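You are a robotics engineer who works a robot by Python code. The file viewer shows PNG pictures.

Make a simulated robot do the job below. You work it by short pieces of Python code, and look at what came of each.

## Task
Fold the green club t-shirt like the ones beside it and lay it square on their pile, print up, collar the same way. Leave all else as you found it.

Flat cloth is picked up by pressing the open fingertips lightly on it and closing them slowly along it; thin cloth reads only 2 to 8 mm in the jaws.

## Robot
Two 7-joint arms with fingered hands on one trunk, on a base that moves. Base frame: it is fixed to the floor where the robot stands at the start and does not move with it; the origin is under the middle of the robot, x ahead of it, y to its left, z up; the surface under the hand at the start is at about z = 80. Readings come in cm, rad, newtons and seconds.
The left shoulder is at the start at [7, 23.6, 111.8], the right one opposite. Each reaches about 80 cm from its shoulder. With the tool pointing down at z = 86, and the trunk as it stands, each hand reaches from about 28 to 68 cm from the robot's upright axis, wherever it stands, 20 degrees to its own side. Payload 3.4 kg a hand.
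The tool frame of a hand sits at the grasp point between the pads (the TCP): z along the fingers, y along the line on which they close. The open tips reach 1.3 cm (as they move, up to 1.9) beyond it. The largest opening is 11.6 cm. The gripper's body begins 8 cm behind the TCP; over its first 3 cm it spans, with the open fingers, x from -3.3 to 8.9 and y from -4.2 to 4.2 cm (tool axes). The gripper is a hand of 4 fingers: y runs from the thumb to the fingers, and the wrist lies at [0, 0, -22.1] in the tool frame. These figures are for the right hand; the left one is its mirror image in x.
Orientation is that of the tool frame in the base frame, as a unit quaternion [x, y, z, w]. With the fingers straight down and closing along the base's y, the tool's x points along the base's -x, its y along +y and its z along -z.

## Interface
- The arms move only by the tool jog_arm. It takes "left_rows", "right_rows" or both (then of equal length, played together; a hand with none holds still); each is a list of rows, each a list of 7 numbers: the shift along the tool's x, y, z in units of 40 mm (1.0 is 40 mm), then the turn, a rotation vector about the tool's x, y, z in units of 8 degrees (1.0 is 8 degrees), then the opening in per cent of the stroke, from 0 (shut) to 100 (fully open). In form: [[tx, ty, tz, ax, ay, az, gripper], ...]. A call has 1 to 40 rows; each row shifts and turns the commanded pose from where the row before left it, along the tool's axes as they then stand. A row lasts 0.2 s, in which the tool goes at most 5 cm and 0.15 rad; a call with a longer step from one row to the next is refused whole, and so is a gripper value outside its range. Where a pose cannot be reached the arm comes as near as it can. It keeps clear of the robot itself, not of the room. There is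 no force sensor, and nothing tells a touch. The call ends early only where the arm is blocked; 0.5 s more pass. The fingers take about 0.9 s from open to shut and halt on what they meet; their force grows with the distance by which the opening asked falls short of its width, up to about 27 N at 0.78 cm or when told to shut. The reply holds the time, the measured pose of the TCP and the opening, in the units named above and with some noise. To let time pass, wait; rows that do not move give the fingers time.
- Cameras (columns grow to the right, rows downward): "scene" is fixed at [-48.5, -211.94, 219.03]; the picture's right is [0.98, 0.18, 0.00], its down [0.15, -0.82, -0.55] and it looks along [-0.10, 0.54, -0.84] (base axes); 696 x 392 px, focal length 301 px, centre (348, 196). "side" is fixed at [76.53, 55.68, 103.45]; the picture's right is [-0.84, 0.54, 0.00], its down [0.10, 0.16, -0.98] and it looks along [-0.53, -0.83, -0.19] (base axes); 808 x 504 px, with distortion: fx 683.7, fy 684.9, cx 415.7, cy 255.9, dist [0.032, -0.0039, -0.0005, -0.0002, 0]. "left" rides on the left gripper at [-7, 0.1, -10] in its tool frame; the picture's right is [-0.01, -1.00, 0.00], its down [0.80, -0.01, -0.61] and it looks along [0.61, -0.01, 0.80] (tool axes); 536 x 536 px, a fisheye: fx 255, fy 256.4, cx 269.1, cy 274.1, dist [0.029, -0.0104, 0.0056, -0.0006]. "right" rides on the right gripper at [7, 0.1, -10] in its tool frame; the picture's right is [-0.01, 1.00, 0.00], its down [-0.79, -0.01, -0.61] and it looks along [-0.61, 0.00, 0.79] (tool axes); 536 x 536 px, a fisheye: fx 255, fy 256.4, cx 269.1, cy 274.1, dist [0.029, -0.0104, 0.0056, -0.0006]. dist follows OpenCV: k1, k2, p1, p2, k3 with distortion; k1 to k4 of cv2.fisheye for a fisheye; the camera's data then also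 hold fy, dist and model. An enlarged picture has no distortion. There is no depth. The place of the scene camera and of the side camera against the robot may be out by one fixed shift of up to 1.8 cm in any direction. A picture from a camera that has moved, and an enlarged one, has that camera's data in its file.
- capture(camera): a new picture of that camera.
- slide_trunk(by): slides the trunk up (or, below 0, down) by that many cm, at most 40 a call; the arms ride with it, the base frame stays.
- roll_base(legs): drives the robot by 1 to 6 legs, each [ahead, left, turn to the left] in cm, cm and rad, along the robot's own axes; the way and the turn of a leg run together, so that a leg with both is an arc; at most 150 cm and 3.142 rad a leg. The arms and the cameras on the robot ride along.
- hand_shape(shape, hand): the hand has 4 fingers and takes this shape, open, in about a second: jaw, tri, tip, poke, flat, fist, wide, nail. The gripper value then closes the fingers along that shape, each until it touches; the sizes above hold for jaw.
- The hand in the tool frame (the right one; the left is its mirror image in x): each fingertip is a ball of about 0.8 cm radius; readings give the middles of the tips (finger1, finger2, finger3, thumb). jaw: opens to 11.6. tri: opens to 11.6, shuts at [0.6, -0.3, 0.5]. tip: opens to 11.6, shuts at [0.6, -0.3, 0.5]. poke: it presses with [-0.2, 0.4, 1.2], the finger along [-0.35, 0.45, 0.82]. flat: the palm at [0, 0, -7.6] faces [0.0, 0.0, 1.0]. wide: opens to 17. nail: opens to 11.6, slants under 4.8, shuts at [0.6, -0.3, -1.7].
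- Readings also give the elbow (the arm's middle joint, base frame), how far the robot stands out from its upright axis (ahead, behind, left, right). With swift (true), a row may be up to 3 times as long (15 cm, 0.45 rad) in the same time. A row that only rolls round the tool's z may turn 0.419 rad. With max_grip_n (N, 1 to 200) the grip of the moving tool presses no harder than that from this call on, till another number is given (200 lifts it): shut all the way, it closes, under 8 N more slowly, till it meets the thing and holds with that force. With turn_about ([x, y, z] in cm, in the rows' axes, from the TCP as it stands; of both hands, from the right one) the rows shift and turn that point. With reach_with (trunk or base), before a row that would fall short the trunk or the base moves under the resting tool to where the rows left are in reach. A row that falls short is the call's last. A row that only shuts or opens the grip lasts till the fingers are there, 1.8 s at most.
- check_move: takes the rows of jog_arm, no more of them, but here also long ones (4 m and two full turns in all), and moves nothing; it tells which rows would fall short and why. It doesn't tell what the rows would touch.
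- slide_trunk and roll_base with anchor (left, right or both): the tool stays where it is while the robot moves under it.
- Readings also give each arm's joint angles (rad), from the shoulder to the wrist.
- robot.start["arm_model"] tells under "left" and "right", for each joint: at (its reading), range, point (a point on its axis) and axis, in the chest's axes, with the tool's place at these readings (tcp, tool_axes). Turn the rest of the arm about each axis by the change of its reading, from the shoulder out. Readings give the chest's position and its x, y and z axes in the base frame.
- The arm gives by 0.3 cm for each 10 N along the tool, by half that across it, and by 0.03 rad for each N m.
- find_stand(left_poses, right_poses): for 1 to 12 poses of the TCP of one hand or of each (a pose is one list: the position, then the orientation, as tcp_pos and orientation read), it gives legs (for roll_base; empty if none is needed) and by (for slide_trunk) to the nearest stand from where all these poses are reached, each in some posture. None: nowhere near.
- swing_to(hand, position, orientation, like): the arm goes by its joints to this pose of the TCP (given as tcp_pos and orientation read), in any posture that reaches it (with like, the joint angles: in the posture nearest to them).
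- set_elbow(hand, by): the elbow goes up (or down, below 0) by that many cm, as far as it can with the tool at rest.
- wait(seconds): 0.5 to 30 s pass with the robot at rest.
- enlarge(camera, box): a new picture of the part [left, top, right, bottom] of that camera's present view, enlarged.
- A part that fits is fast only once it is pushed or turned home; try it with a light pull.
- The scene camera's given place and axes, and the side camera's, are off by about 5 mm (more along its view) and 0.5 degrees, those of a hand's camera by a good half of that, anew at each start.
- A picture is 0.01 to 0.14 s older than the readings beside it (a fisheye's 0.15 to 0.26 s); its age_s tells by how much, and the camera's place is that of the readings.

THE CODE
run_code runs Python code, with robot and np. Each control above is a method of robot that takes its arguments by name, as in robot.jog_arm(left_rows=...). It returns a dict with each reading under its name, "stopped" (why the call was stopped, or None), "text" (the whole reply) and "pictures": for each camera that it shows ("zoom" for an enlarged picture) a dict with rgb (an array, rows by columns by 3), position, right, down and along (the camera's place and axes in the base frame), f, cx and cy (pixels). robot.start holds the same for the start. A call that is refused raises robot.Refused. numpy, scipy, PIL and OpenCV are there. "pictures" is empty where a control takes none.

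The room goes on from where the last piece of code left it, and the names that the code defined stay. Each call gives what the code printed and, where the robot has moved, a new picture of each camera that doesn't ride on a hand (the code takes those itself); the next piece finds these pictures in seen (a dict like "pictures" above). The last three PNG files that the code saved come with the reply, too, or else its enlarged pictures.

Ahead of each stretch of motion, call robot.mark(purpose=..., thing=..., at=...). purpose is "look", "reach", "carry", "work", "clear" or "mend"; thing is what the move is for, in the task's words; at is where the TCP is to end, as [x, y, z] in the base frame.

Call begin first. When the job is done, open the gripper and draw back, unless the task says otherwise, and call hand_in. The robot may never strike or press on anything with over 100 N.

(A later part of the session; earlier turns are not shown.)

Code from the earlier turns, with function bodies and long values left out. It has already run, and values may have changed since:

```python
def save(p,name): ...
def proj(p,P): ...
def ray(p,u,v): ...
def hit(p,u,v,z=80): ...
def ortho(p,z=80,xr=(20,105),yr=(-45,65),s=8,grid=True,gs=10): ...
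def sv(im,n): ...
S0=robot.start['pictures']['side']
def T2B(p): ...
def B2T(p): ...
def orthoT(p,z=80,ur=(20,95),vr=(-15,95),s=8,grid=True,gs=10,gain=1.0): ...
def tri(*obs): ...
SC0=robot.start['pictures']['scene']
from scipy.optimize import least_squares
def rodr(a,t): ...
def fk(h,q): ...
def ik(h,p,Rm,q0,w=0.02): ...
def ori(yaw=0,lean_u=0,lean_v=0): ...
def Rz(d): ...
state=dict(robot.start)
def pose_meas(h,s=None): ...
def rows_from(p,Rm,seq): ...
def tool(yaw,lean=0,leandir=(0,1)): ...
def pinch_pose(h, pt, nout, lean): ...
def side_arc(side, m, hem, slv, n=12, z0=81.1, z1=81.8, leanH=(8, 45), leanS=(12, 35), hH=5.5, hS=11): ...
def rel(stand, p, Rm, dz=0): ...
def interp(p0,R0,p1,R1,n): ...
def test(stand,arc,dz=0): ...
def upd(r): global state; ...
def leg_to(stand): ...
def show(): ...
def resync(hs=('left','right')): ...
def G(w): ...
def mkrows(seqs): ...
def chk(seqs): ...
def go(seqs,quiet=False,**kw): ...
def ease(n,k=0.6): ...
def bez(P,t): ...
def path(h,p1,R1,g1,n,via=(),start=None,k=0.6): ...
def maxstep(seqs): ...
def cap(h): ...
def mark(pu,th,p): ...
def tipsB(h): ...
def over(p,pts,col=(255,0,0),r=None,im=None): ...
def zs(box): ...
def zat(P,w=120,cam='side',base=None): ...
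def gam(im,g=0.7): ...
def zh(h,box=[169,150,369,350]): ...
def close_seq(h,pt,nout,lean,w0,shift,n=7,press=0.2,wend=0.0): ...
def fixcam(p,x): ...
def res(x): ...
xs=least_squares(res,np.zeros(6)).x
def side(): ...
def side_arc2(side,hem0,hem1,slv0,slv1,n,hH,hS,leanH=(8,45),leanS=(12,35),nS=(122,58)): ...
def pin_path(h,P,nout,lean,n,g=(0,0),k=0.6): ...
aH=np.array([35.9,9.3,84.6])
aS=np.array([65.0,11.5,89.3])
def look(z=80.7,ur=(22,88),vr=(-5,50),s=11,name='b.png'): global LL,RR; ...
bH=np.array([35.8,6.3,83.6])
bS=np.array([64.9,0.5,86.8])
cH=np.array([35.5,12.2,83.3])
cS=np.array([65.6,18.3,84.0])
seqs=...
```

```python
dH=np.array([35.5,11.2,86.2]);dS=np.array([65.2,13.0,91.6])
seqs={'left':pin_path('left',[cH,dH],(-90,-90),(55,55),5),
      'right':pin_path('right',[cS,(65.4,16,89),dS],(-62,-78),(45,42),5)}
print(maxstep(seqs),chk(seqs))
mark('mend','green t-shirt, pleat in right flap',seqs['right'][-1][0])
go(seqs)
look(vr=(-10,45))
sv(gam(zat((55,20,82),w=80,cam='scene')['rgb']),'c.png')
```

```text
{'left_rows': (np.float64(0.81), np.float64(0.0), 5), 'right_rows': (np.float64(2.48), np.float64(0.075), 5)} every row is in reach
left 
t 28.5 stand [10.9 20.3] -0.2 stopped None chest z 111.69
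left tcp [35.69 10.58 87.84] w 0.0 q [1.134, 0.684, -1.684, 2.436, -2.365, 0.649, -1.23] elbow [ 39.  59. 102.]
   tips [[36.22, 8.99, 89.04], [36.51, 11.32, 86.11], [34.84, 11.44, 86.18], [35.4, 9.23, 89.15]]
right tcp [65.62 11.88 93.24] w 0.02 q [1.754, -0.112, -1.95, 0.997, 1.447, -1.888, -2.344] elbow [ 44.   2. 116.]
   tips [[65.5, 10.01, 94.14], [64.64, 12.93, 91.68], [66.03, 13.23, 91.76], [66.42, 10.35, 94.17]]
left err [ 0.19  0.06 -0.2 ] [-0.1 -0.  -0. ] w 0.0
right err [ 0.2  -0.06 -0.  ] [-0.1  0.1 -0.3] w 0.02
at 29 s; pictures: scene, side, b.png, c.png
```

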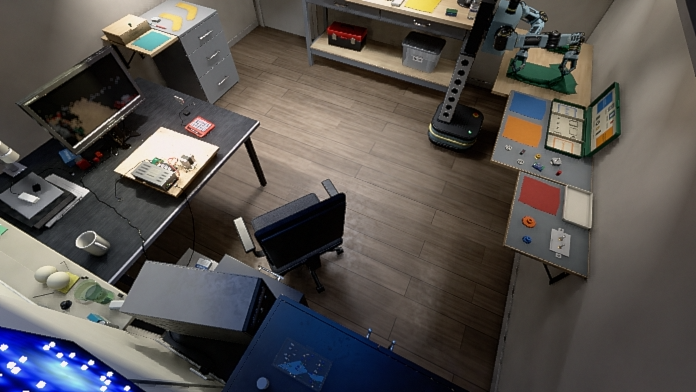

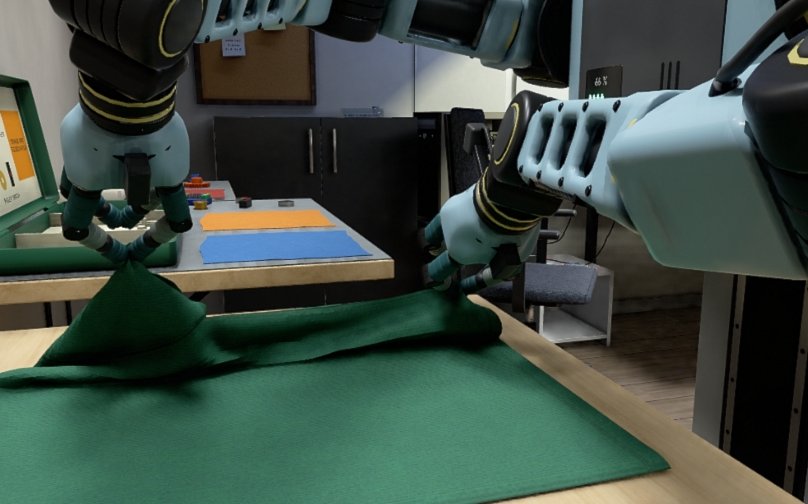

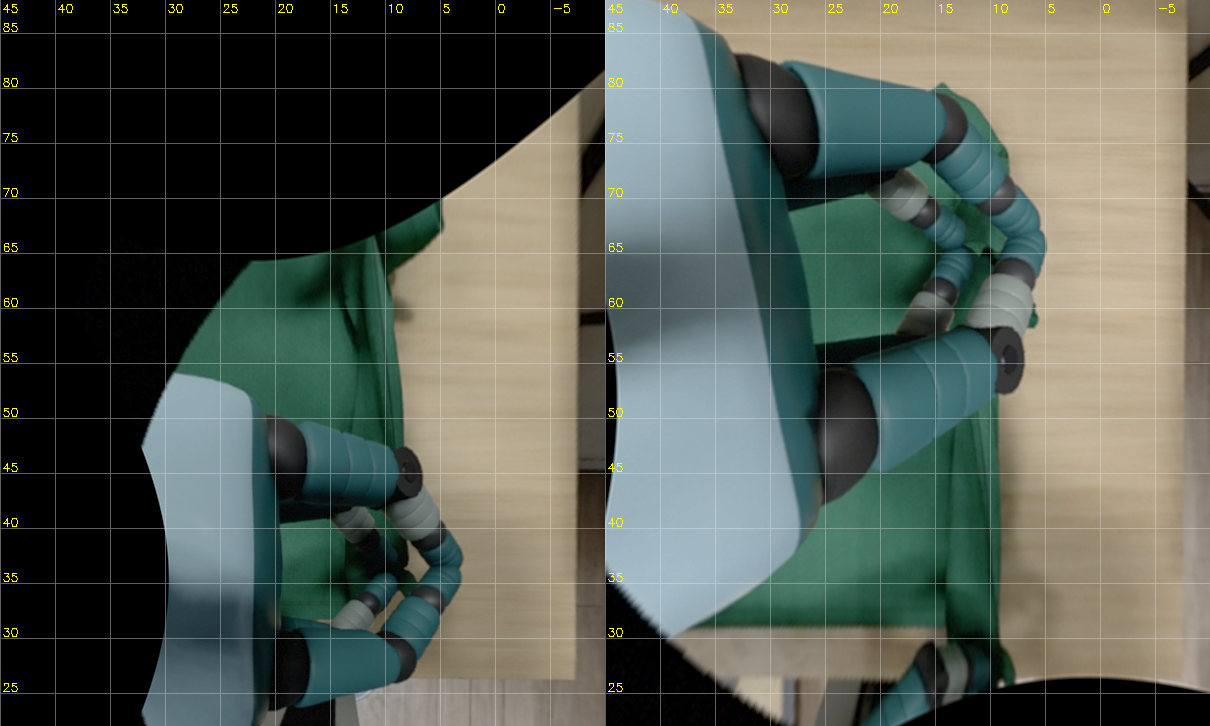

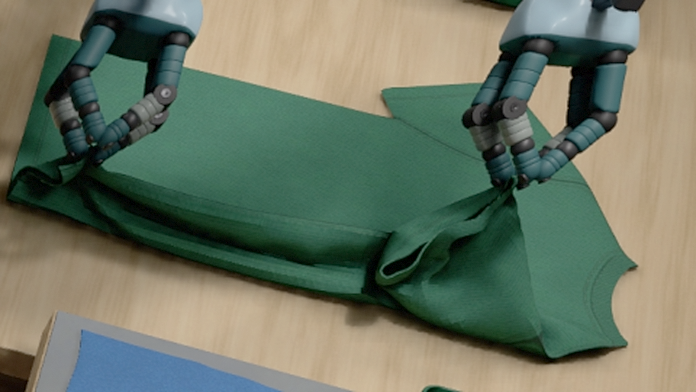

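```python
fH=np.array([35.3,14.6,84.6]);fS=np.array([65.3,21.0,87.6])
seqs={'left':pin_path('left',[dH,(35.4,13.4,85.8),fH],(-90,-90),(55,55),6),
      'right':pin_path('right',[dS,(65.2,18,90.8),fS],(-78,-64),(42,42),6)}
print(maxstep(seqs),chk(seqs))
mark('work','green t-shirt, fold right side in',seqs['right'][-1][0])
go(seqs)
look(vr=(-10,45))
sv(gam(zat((55,20,82),w=80,cam='scene')['rgb']),'c.png')
```

```text
{'left_rows': (np.float64(0.84), np.float64(0.0), 6), 'right_rows': (np.float64(1.99), np.float64(0.053), 6)} every row is in reach
left 
t 30.6 stand [10.9 20.3] -0.2 stopped None chest z 111.89
left tcp [35.23 14.03 86.26] w 0.0 q [1.138, 0.838, -1.768, 2.478, -2.368, 0.546, -1.323] elbow [ 36.  62. 103.]
   tips [[35.77, 12.44, 87.47], [36.05, 14.77, 84.53], [34.38, 14.88, 84.6], [34.94, 12.68, 87.57]]
right tcp [65.85 20.06 89.36] w 0.02 q [1.634, -0.358, -1.979, 0.777, 1.337, -1.768, -2.498] elbow [ 43.   8. 113.]
   tips [[66.19, 18.21, 90.27], [64.65, 20.82, 87.8], [65.93, 21.45, 87.88], [66.99, 18.77, 90.3]]
left err [-0.07  0.11 -0.18] [-0.2 -0.1  0.1] w 0.0
right err [0.08 0.02 0.12] [-0.4 -0.1 -0.2] w 0.02
at 31 s; pictures: scene, side, b.png, c.png
```

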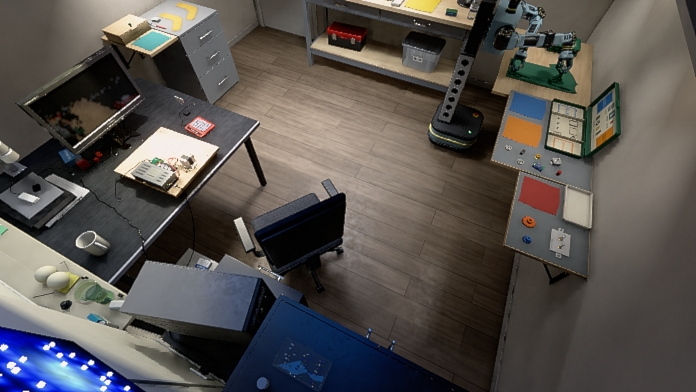

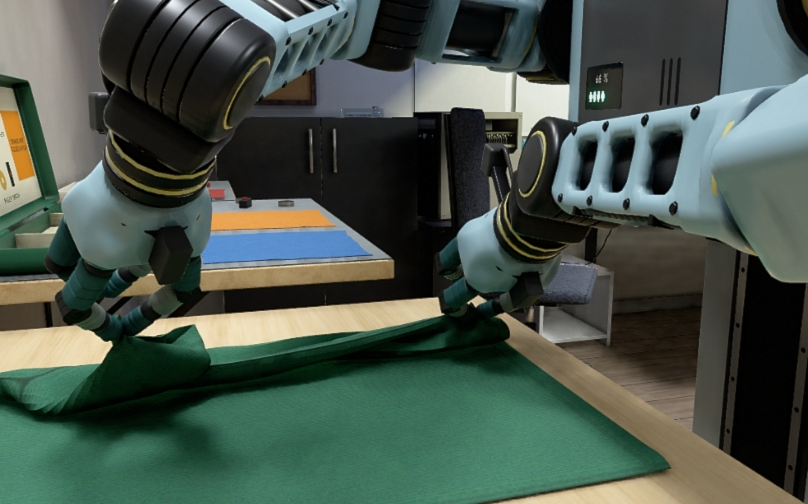

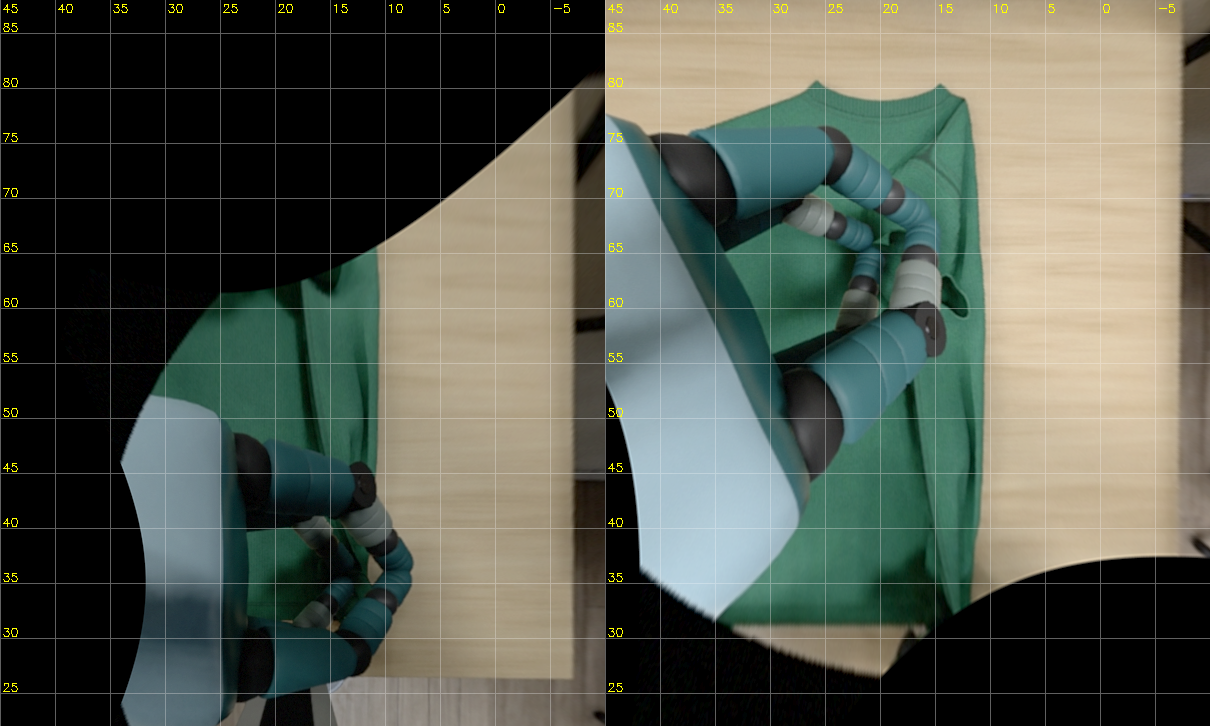

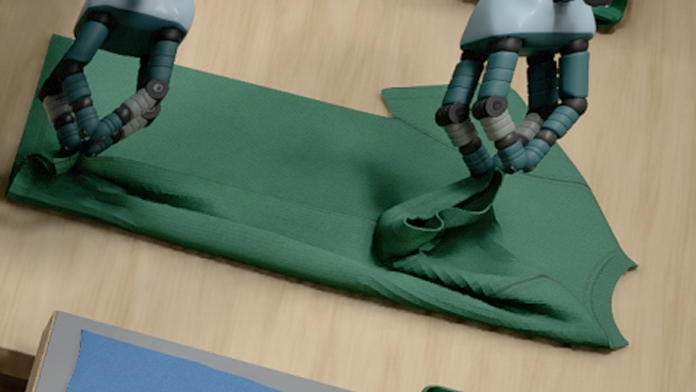

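```python
gH=np.array([35.3,15.0,83.0]);gS=np.array([65.1,23.8,83.6])
def keyseq(h,keys):
    # keys: (n rows, point, nout, lean, width); linear between keys
    seq=[]
    for a,b in zip(keys[:-1],keys[1:]):
        for t in np.arange(1,b[0]+1)/b[0]:
            f=lambda i: np.array(a[i],float)+(np.array(b[i],float)-np.array(a[i],float))*t
            seq.append((*pinch_pose(h,f(1),float(f(2)),float(f(3))),G(float(f(4)))))
    return seq
kH=[(0,fH,-90,55,0),(4,gH,-90,55,0),(1,gH+[0,0.2,-0.2],-90,53,1.2),(3,(35.0,17.5,82.3),-90,32,2.4),(3,(34.6,21.0,82.1),-90,10,3.4),(3,(34.5,25.0,82.1),-90,4,3.4),(2,(34.8,27.0,85),-90,0,3.4)]
kS=[(0,fS,-64,42,0),(4,gS,-58,42,0),(1,gS+[-0.1,0.3,-0.3],-58,41,1.2),(3,(63.8,26.3,82.5),-58,25,2.6),(3,(62.4,29.5,82.2),-58,9,4),(3,(60.8,33.0,82.2),-58,3,4),(2,(60,34.5,85),-58,0,4)]
seqs={'left':keyseq('left',kH),'right':keyseq('right',kS)}
print(maxstep(seqs),chk(seqs))
```

```text
{'left_rows': (np.float64(1.7), np.float64(0.128), 16), 'right_rows': (np.float64(1.59), np.float64(0.093), 16)} right hand would fall short: row 4 (row 4: joint 2 at its end (1 is at the shoulder); short by 0.8 cm and 0.017 rad; another posture of the arm reaches the last pose; with reach_with the robot looks for a place from which the rows are in reach)
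left
at 31 s; pictures: scene, side
```

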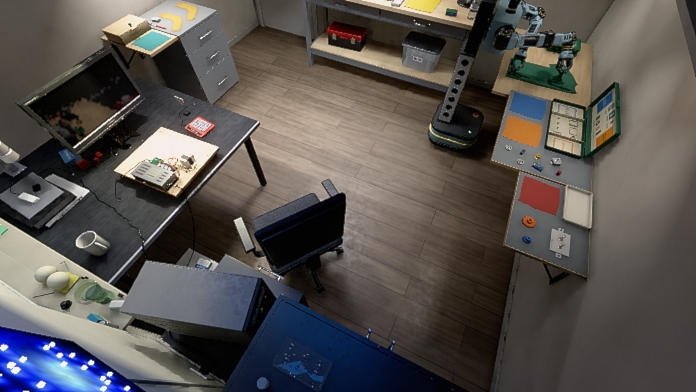

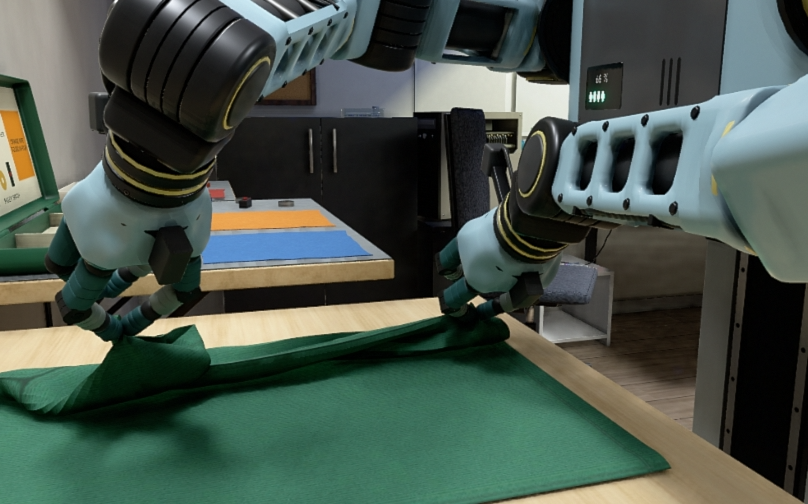

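```python
kS=[(0,fS,-64,42,0),(4,gS,-58,37,0),(1,gS+[-0.1,0.3,-0.3],-58,36,1.2),(3,(63.8,26.3,82.5),-58,22,2.6),(3,(62.4,29.5,82.2),-58,8,4),(3,(60.8,33.0,82.2),-58,3,4),(2,(60,34.5,85),-58,0,4)]
seqs={'left':keyseq('left',kH),'right':keyseq('right',kS)}
c=chk(seqs);print(maxstep(seqs),c)
if c.startswith('every'):
    mark('work','green t-shirt, lay right flap flat',seqs['right'][-1][0])
    go(seqs)
    look(vr=(-5,50))
    sv(gam(zat((55,20,82),w=80,cam='scene')['rgb']),'c.png')
```

```text
{'left_rows': (np.float64(1.7), np.float64(0.128), 16), 'right_rows': (np.float64(1.59), np.float64(0.081), 16)} every row is in reach
left 
t 34.4 stand [10.9 20.3] -0.2 stopped None chest z 111.87
left tcp [34.65 25.2  85.09] w 3.3 q [1.522, 0.49, -1.719, 2.447, -1.735, 1.491, -1.168] elbow [ 44.  54. 110.]
   tips [[37.18, 23.34, 84.65], [37.15, 27.1, 84.55], [32.09, 27.07, 84.49], [32.24, 23.34, 84.62]]
right tcp [61.25 32.91 85.39] w 3.82 q [1.51, -0.354, -1.653, 0.665, 1.58, -1.489, -2.681] elbow [ 42.   9. 110.]
   tips [[59.86, 29.77, 84.88], [57.84, 33.11, 84.97], [62.6, 36.05, 84.81], [64.59, 32.83, 84.88]]
left err [-0.15  0.1  -0.41] [-0.4 -0.1  0.1] w 3.3
right err [ 0.24  0.02 -0.11] [-0.3 -0.  -0.2] w 3.82
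at 34 s; pictures: scene, side, b.png, c.png
```

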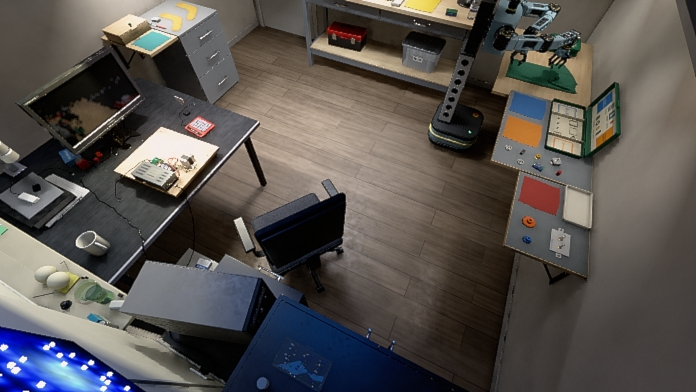

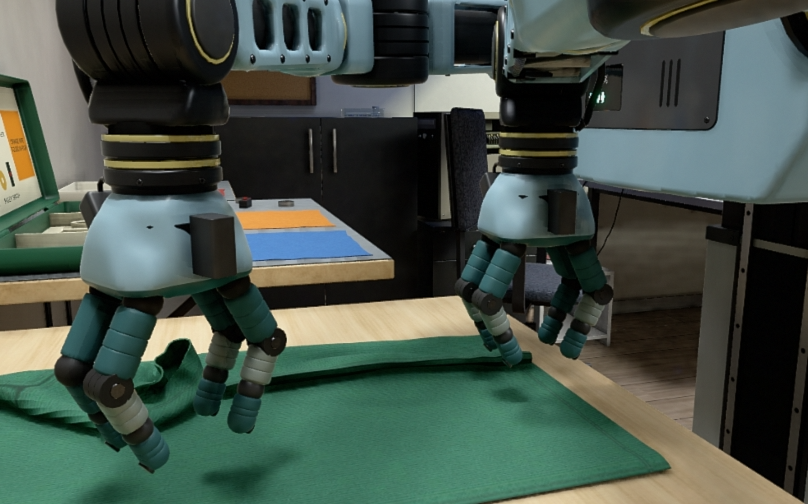

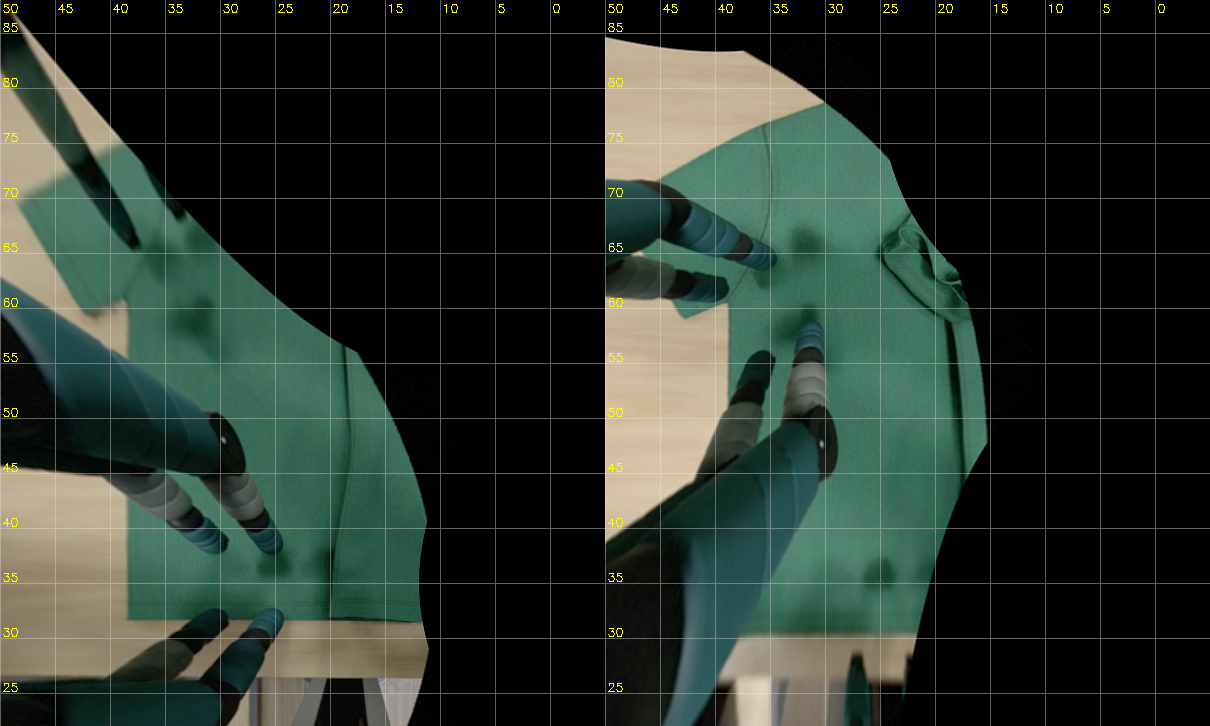

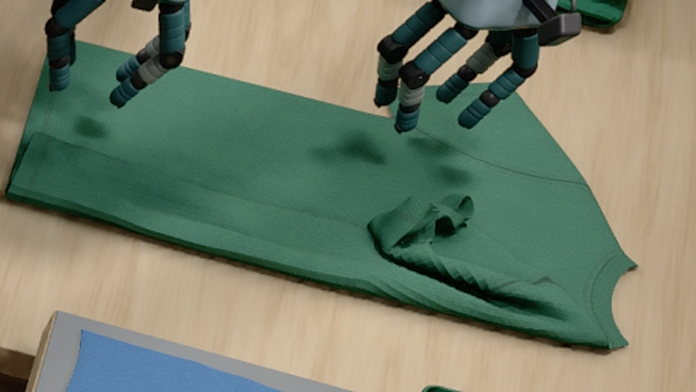

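```python
sv(gam(np.hstack([zat((66,20,82),w=26,cam='scene')['rgb'],zat((66,20,82),w=250)['rgb'][60:452]]),0.6),'a.png')
u,v=proj(RR,T2B([65,20,81]));print(u,v)
sv(gam(np.hstack([RR['rgb'],zh('right',[int(u-110),0,int(u+110),220])['rgb'],LL['rgb']]),0.65),'b.png')
```

```text
339.80536509821576 3.3813293502885244
at 34 s; pictures: a.png, b.png
```

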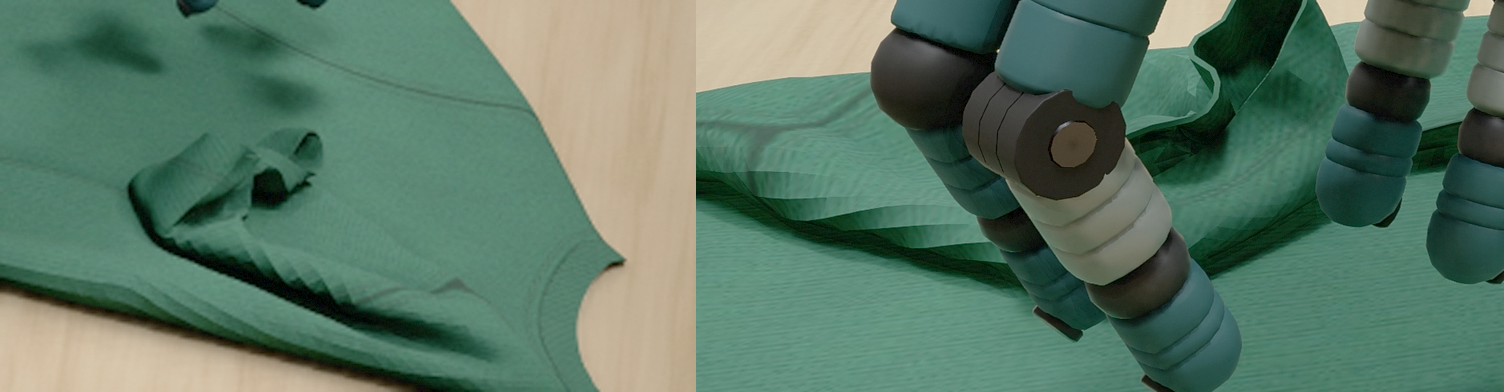

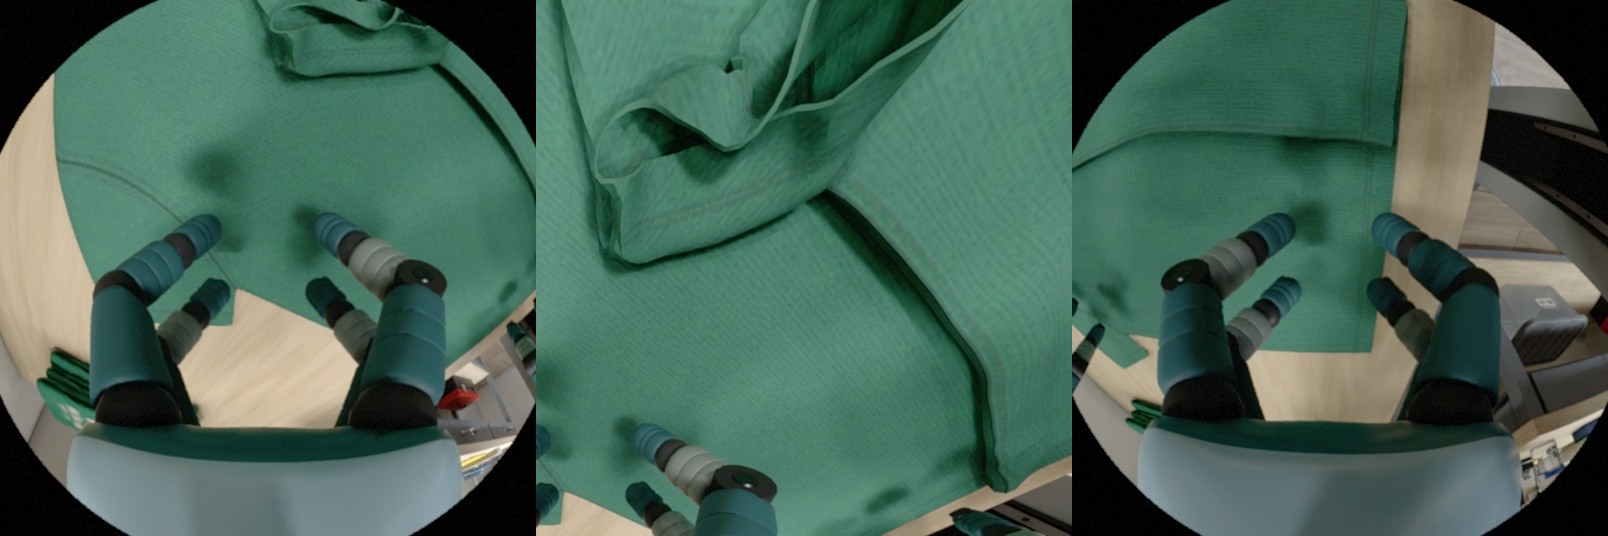

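```python
ZA=robot.enlarge(camera='scene',box=[490,20,606,105])['pictures']['zoom'];save(ZA,'a.png')
ZB=zat((66,20,82),w=26,cam='scene');ZC=zat((66,20,82),w=250);ZD=zh('right',[229,0,449,220])
print(ZA['rgb'].shape,ZC['rgb'].shape)
for P in [(25.9,-8.1,80),(89.5,-8.4,80),(26,87.5,80),(89.5,87.5,80),(80.7,25.8,80.4),(80.5,14.5,80.4),(31,38.5,80.4),(66.1,70.4,85.8)]: print(P,proj(ZA,T2B(P)).round(0))
sv(gam(ZC['rgb'],0.6),'b.png')
```

```text
(392, 696, 3) (507, 808, 3)
(25.9, -8.1, 80) [110. 325.]
(89.5, -8.4, 80) [559. 449.]
(26, 87.5, 80) [206.  30.]
(89.5, 87.5, 80) [575. 112.]
(80.7, 25.8, 80.4) [506. 294.]
(80.5, 14.5, 80.4) [501. 336.]
(31, 38.5, 80.4) [193. 172.]
(66.1, 70.4, 85.8) [447.  97.]
at 34 s; pictures: a.png, b.png
```

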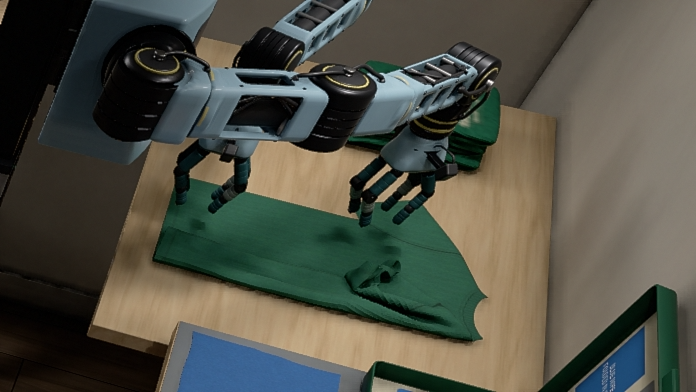

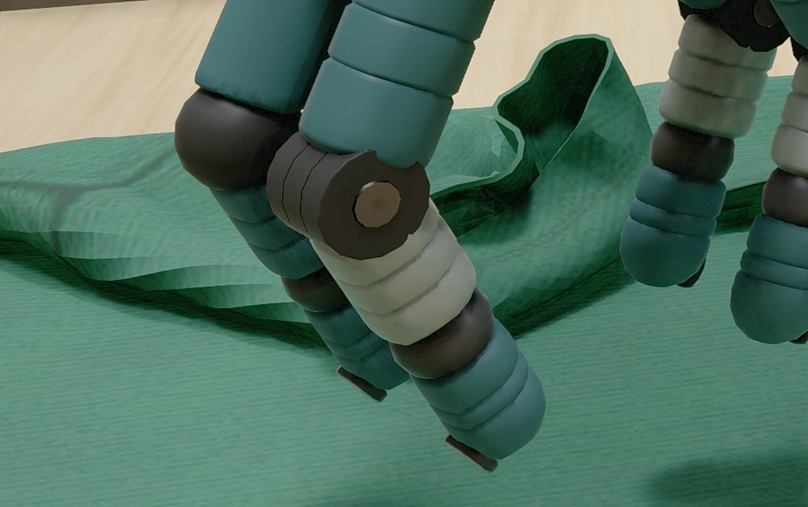

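```python
obs2=[(ZA,(87,333),(25.9,-8.1,80)),(ZA,(556,117),(89.5,87.5,80)),(ZA,(487,298),(80.7,25.8,80.4)),(ZA,(482,339),(80.5,14.5,80.4)),(ZA,(174,178),(31,38.5,80.4)),(ZA,(182,198),(32.09,27.07,84.49)),(ZA,(213,208),(37.18,23.34,84.65)),(ZA,(366,220),(59.86,29.77,84.88)),(ZA,(398,219),(64.59,32.83,84.88))]
def res2(x): 
    return np.r_[np.concatenate([(proj(fixcam(p,x),T2B(P))-uv)/p['f']*290/0.2 for p,uv,P in obs2]),x[:3]/1.2,x[3:]/0.008]
xc=least_squares(res2,np.zeros(6)).x;print(xc,res2(xc).round(1))
def scn(P,w): return fixcam(zat(P,w=w,cam='scene',base=fixcam(SC0,xc)),xc)
def sid(P,w): return fixcam(zat(P,w=w,cam='side',base=fixcam(S0,xs)),xs)
zb=fixcam(ZB,xc);zc=fixcam(ZC,xs)
print('cuff top near',tri((zb,200,137),(zc,600,38)))
print('cuff mid',tri((zb,250,155),(zc,515,135)))
print('pleat near',tri((zb,170,235),(zc,500,108)))
print('tip',tri((zb,315,135),(ZD,72,180)))
zz=scn((62,20,81),70)
sv(gam(np.hstack([orthoT(zz,z=81.2,ur=(50,84),vr=(5,35),s=20,gs=5),orthoT(ZD,z=81.5,ur=(50,84),vr=(5,35),s=20,gs=5)]),0.6),'a.png')
```

```text
[ 2.96072643  0.74914104 -0.25626696  0.00588377  0.00658399 -0.00374486] [ 4.  -2.7  0.4 -2.1  0.6 -0.8  0.6 -0.1  0.2 -0.4 -1.1 -5.5 -2.8  4.1
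 -1.5  4.6 -0.2  2.6  2.5  0.6 -0.2  0.7  0.8 -0.5]
cuff top near (array([60.7, 18.3, 85.6]), [0.11, 0.11])
cuff mid (array([63. , 20.2, 84.1]), [0.26, 0.26])
pleat near (array([62.3, 15.6, 82.8]), [1.18, 1.18])
tip (array([66.1, 23.9, 83.6]), [0.11, 0.11])
at 34 s; pictures: a.png
```

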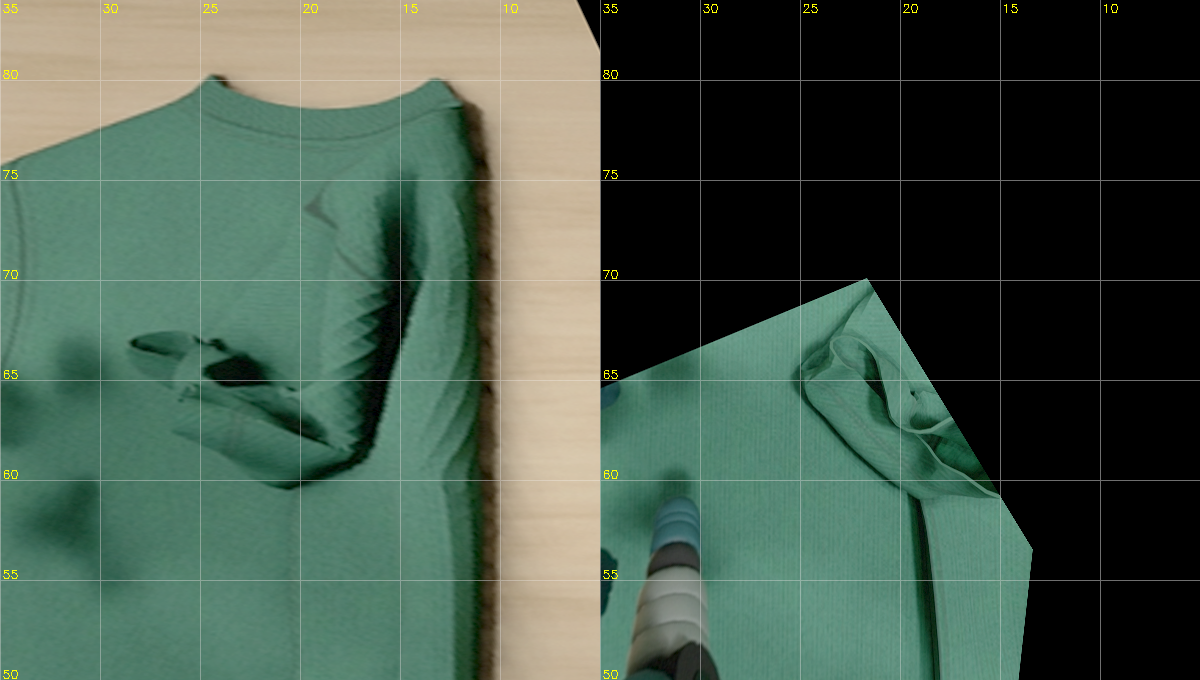

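```python
def tp(pt,yaw,lean=0,ld=(0,1)):
    Rm=tool(yaw,lean,ld);return np.array(pt,float)-Rm@np.array([0,0,0.5]),Rm
p1,R1_=tp((63.3,21.3,87.2),45)
seqs={'right':path('right',p1,R1_,G(4.6),12,via=[(62,28,90)])}
c=chk(seqs);print(maxstep(seqs),c)
mark('mend','green t-shirt, rumpled right sleeve',p1)
go(seqs)
RR=cap('right')
ZE=zh('right',[140,110,400,370])
sv(gam(np.hstack([RR['rgb'],ZE['rgb']]),0.65),'b.png')
zc=sid((65,20,83),250);sv(gam(zc['rgb'],0.6),'a.png')
sv(gam(np.hstack([orthoT(RR,z=z,ur=(52,80),vr=(7,35),s=20,gs=5) for z in (81.2,83.8)]),0.6),'c.png')
```

```text
{'right_rows': (np.float64(1.34), np.float64(0.149), 12)} every row is in reach
right 
t 38.0 stand [10.9 20.3] -0.2 stopped None chest z 111.85
left tcp [34.74 25.14 85.12] w 3.3 q [1.524, 0.489, -1.717, 2.447, -1.731, 1.492, -1.168] elbow [ 43.  54. 110.]
   tips [[37.27, 23.29, 84.67], [37.23, 27.05, 84.59], [32.17, 27.01, 84.53], [32.33, 23.28, 84.64]]
right tcp [63.44 21.41 87.59] w 4.49 q [1.59, 0.091, -1.663, 1.134, 1.625, -1.503, -1.318] elbow [ 46.  -3. 112.]
   tips [[59.96, 22.24, 87.03], [62.75, 24.81, 87.08], [66.92, 20.58, 87.09], [64.29, 17.82, 87.1]]
right err [ 0.14  0.11 -0.11] [-0.4  0.3  0. ] w 4.49
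at 38 s; pictures: scene, side, b.png, a.png, c.png
```

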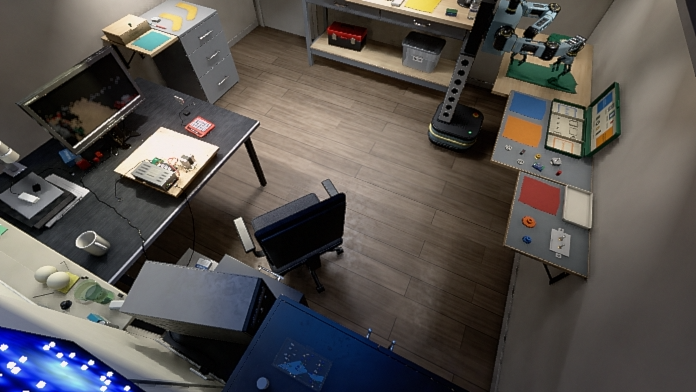

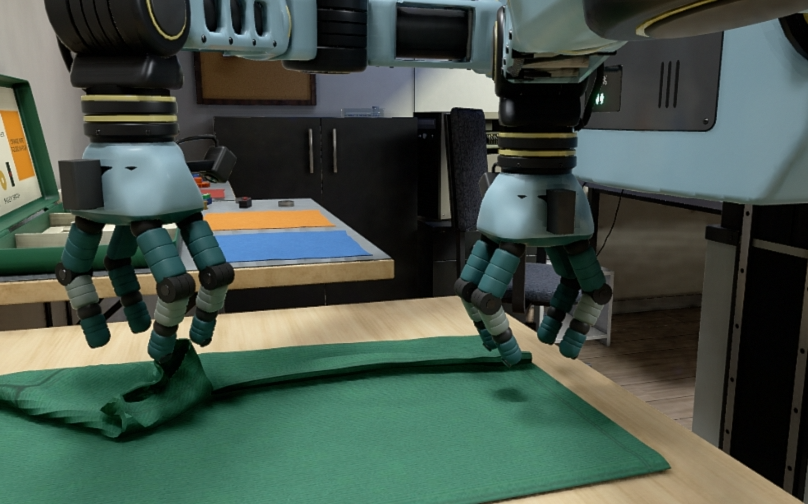

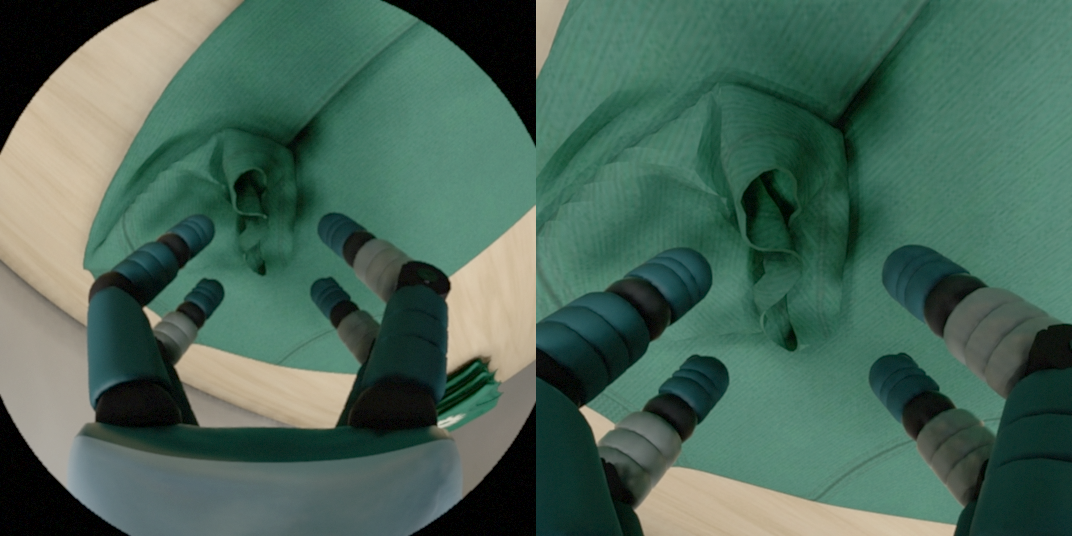

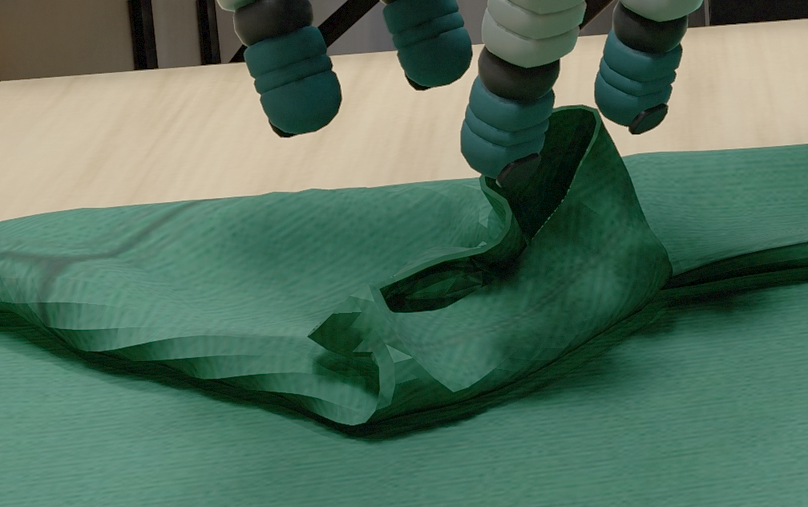

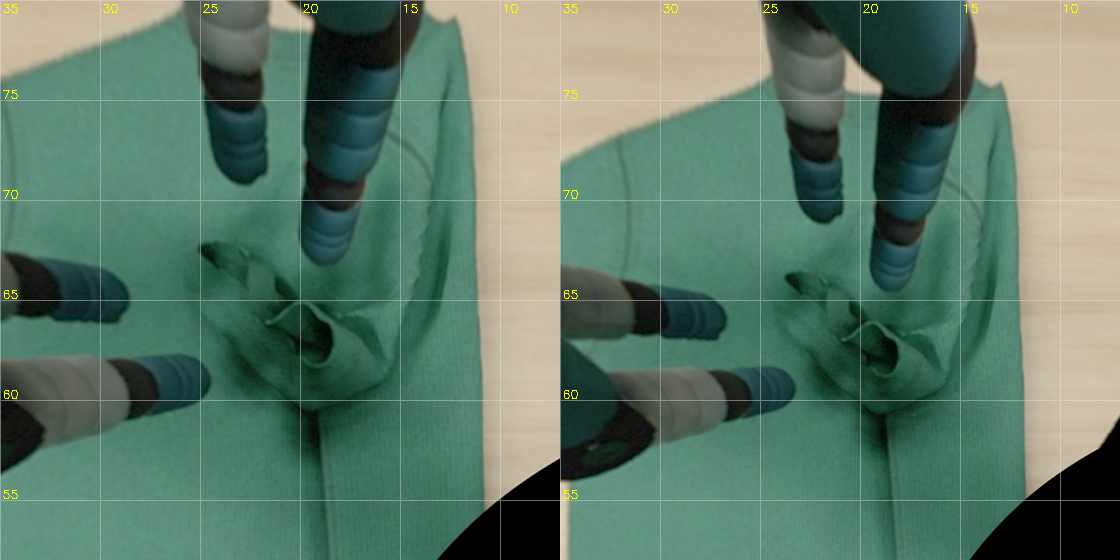

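```python
def keyseq2(keys):
    # keys: (n, point, yaw, lean, leandir, width)
    seq=[]
    for a,b in zip(keys[:-1],keys[1:]):
        for t in np.arange(1,b[0]+1)/b[0]:
            f=lambda i: np.array(a[i],float)+(np.array(b[i],float)-np.array(a[i],float))*t
            seq.append((*tp(f(1),float(f(2)),float(f(3)),f(4)),G(float(f(5)))))
    return seq
n1=(-0.53,0.85)
q0=np.array([63.3,21.3,87.2]);q1=np.array([63.3,21.0,82.9])
seqs={'right':keyseq2([(0,q0,45,0,n1,4.6),(4,q1,45,0,n1,4.6),(5,q1,45,0,n1,0),(2,q1,45,0,n1,0)])}
mark('mend','green t-shirt, rumpled right sleeve',seqs['right'][-1][0])
go(seqs,max_grip_n=6)
print(state['right_fingertips'])
a1=gam(sid((65,20,83),250)['rgb'],0.6);b1=gam(zh('right',[140,110,400,370])['rgb'],0.65)
q2=np.array([64.6,25.6,83.2])
seqs={'right':keyseq2([(0,q1,45,0,n1,0),(3,(63.8,23.3,83.8),39,10,n1,0),(4,q2,32,24,n1,0)])}
c=chk(seqs);print(maxstep(seqs),c)
go(seqs)
a2=gam(sid((65,20,83),250)['rgb'],0.6);RR=cap('right');b2=gam(RR['rgb'],0.65)
sv(np.hstack([a1,a2]),'a.png');sv(np.hstack([b1,b2,gam(orthoT(RR,z=81,ur=(55,81.8),vr=(7,35),s=20,gs=5),0.65)[:536] if False else b2[:,:1]]),'b.png')
sv(gam(scn((66,20,82),40)['rgb'],0.6),'c.png')
```

```text
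t 41.4 stand [10.9 20.3] -0.2 stopped None chest z 112.02
left tcp [34.74 25.14 85.12] w 3.3 q [1.518, 0.489, -1.726, 2.445, -1.744, 1.487, -1.168] elbow [ 44.  54. 110.]
   tips [[37.27, 23.29, 84.67], [37.23, 27.05, 84.59], [32.17, 27.01, 84.53], [32.33, 23.28, 84.64]]
right tcp [63.57 21.04 83.33] w 1.04 q [1.517, 0.093, -1.709, 1.127, 1.578, -1.421, -1.321] elbow [ 45.  -3. 110.]
   tips [[61.78, 20.19, 83.15], [64.43, 22.84, 83.16], [65.48, 21.89, 83.11], [62.99, 19.08, 83.05]]
right err [ 0.27  0.04 -0.07] [-0.3 -0.   0. ] w 1.04
[[1.87, 0.67, 0.18], [-1.88, 0.67, 0.16], [-1.95, -0.74, 0.22], [1.8, -0.97, 0.29]]
{'right_rows': (np.float64(0.86), np.float64(0.068), 7)} every row is in reach
right 
t 44.3 stand [10.9 20.3] -0.2 stopped None chest z 112.04
left tcp [34.75 25.09 85.13] w 3.3 q [1.518, 0.489, -1.726, 2.443, -1.744, 1.487, -1.168] elbow [ 44.  54. 110.]
   tips [[37.28, 23.24, 84.68], [37.25, 27.0, 84.6], [32.19, 26.96, 84.54], [32.34, 23.23, 84.65]]
right tcp [64.71 25.81 83.5 ] w 0.75 q [1.517, -0.375, -1.871, 0.686, 1.395, -1.562, -1.04] elbow [ 42.   9. 110.]
   tips [[62.82, 25.23, 83.05], [66.1, 27.15, 83.03], [66.67, 26.26, 83.41], [63.71, 24.01, 83.63]]
right err [ 0.22  0.04 -0.16] [ 0.1  0.3 -0.1] w 0.75
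at 45 s; pictures: scene, side, a.png, b.png, c.png
```

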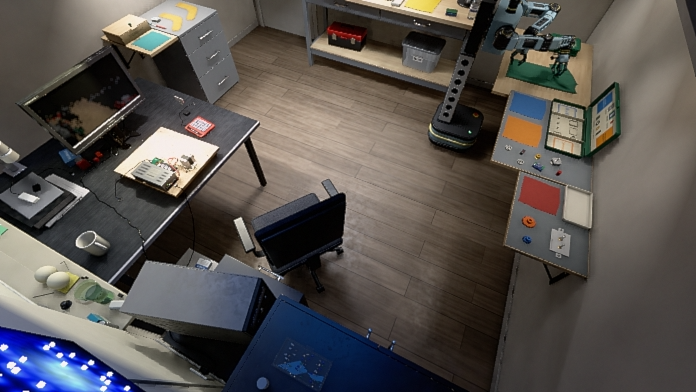

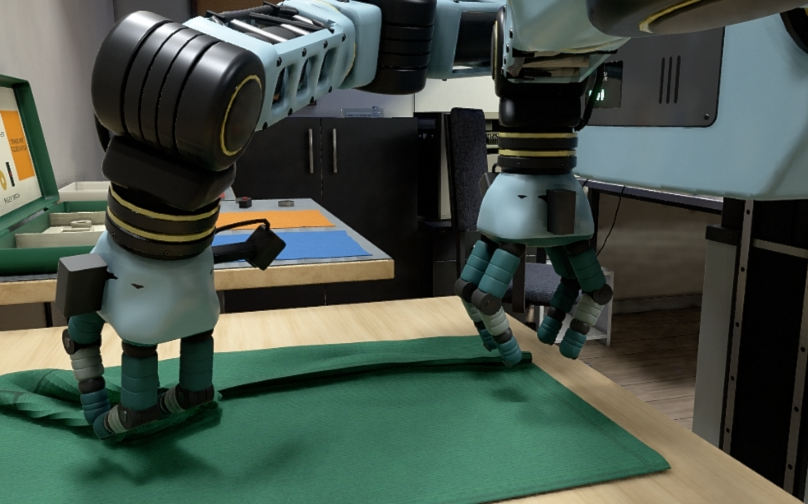

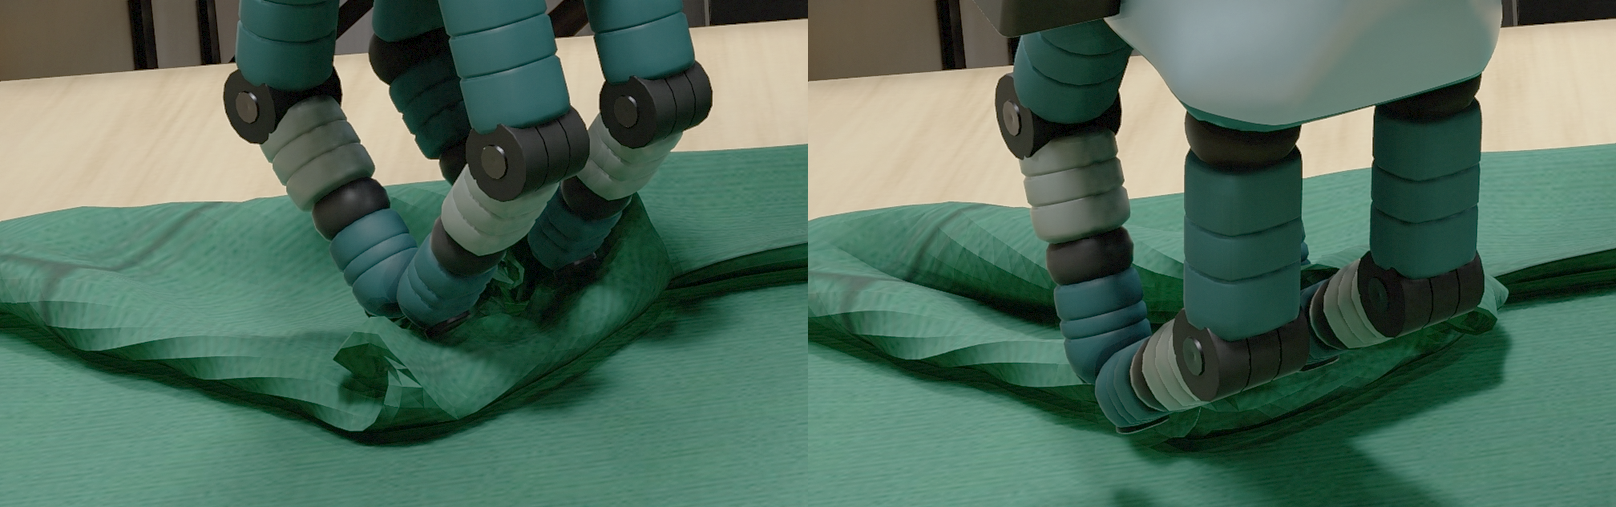

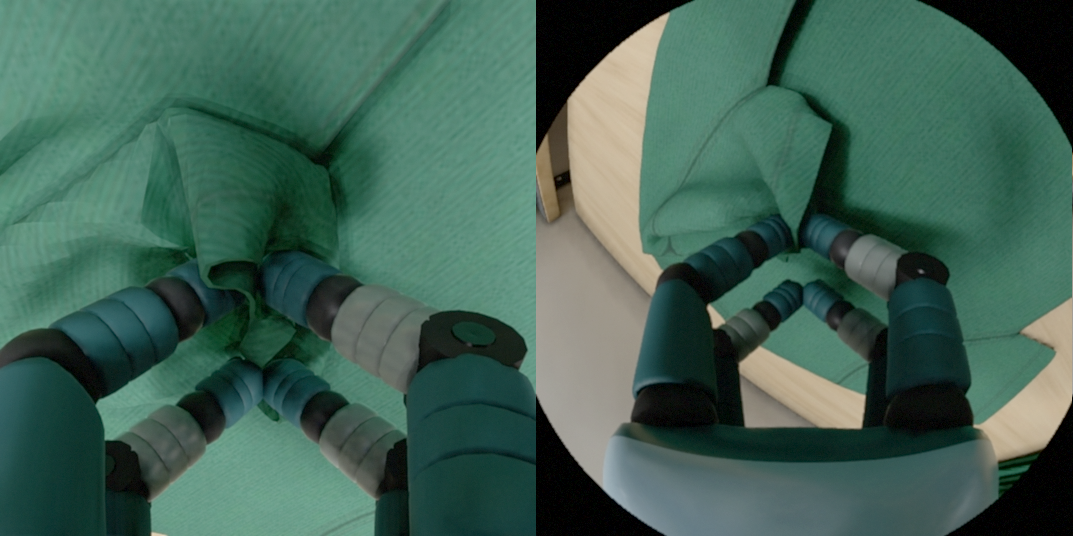

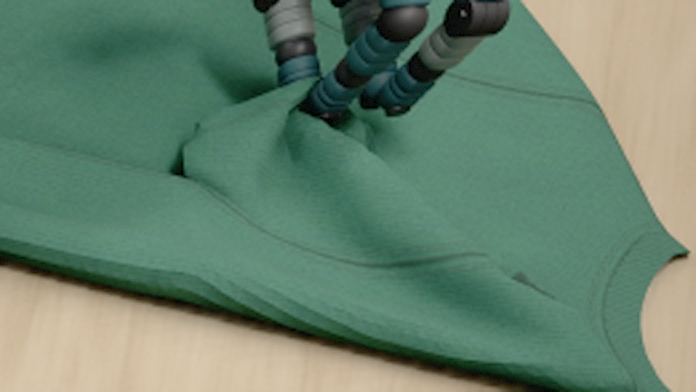

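```python
seqs={'right':keyseq2([(0,q2,32,24,n1,0),(1,q2+[0,0.1,-0.3],32,22,n1,1.6),(3,(64.8,28.0,82.5),32,8,n1,2.0),(3,(64.6,31.5,82.5),30,0,n1,2.0),(3,(63,33,87),22,0,n1,3.0)])}
c=chk(seqs);print(maxstep(seqs),c)
mark('mend','green t-shirt, rumpled right sleeve',seqs['right'][-1][0])
go(seqs)
RR=cap('right')
sv(gam(sid((65,20,83),250)['rgb'],0.6),'a.png')
sv(gam(orthoT(RR,z=81,ur=(52,84),vr=(7,39),s=18,gs=5),0.65),'b.png')
sv(gam(scn((66,20,82),40)['rgb'],0.6),'c.png')
```

```text
{'right_rows': (np.float64(1.67), np.float64(0.081), 10)} right hand would fall short: row 6, 7 (row 6: joint 2 at its end (1 is at the shoulder); short by 1.1 cm and 0.035 rad; no clear posture reaches the last pose from here; it does with the base 10.0 cm ahead and 0.0 to the left; it does with the tool turned by [0.209, -0.157, 0.0] rad about the base axes; with reach_with the robot looks for a place from which the rows are in reach)
right 
t 46.9 stand [10.9 20.3] -0.2 stopped None chest z 111.81
left tcp [34.76 25.07 85.13] w 3.3 q [1.522, 0.489, -1.719, 2.447, -1.735, 1.491, -1.168] elbow [ 44.  54. 110.]
   tips [[37.29, 23.22, 84.68], [37.25, 26.98, 84.6], [32.19, 26.94, 84.54], [32.35, 23.21, 84.65]]
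right tcp [64.86 29.18 82.92] w 2.08 q [1.431, -0.386, -1.59, 0.49, 1.391, -1.499, -1.234] elbow [ 42.   9. 108.]
   tips [[62.33, 29.67, 82.3], [65.58, 31.64, 82.35], [67.45, 28.61, 82.53], [64.12, 26.6, 82.67]]
right err [ 1.86 -3.82 -4.58] [-4.6 -2.4  9.4] w 2.08
at 47 s; pictures: scene, side, a.png, b.png, c.png
```

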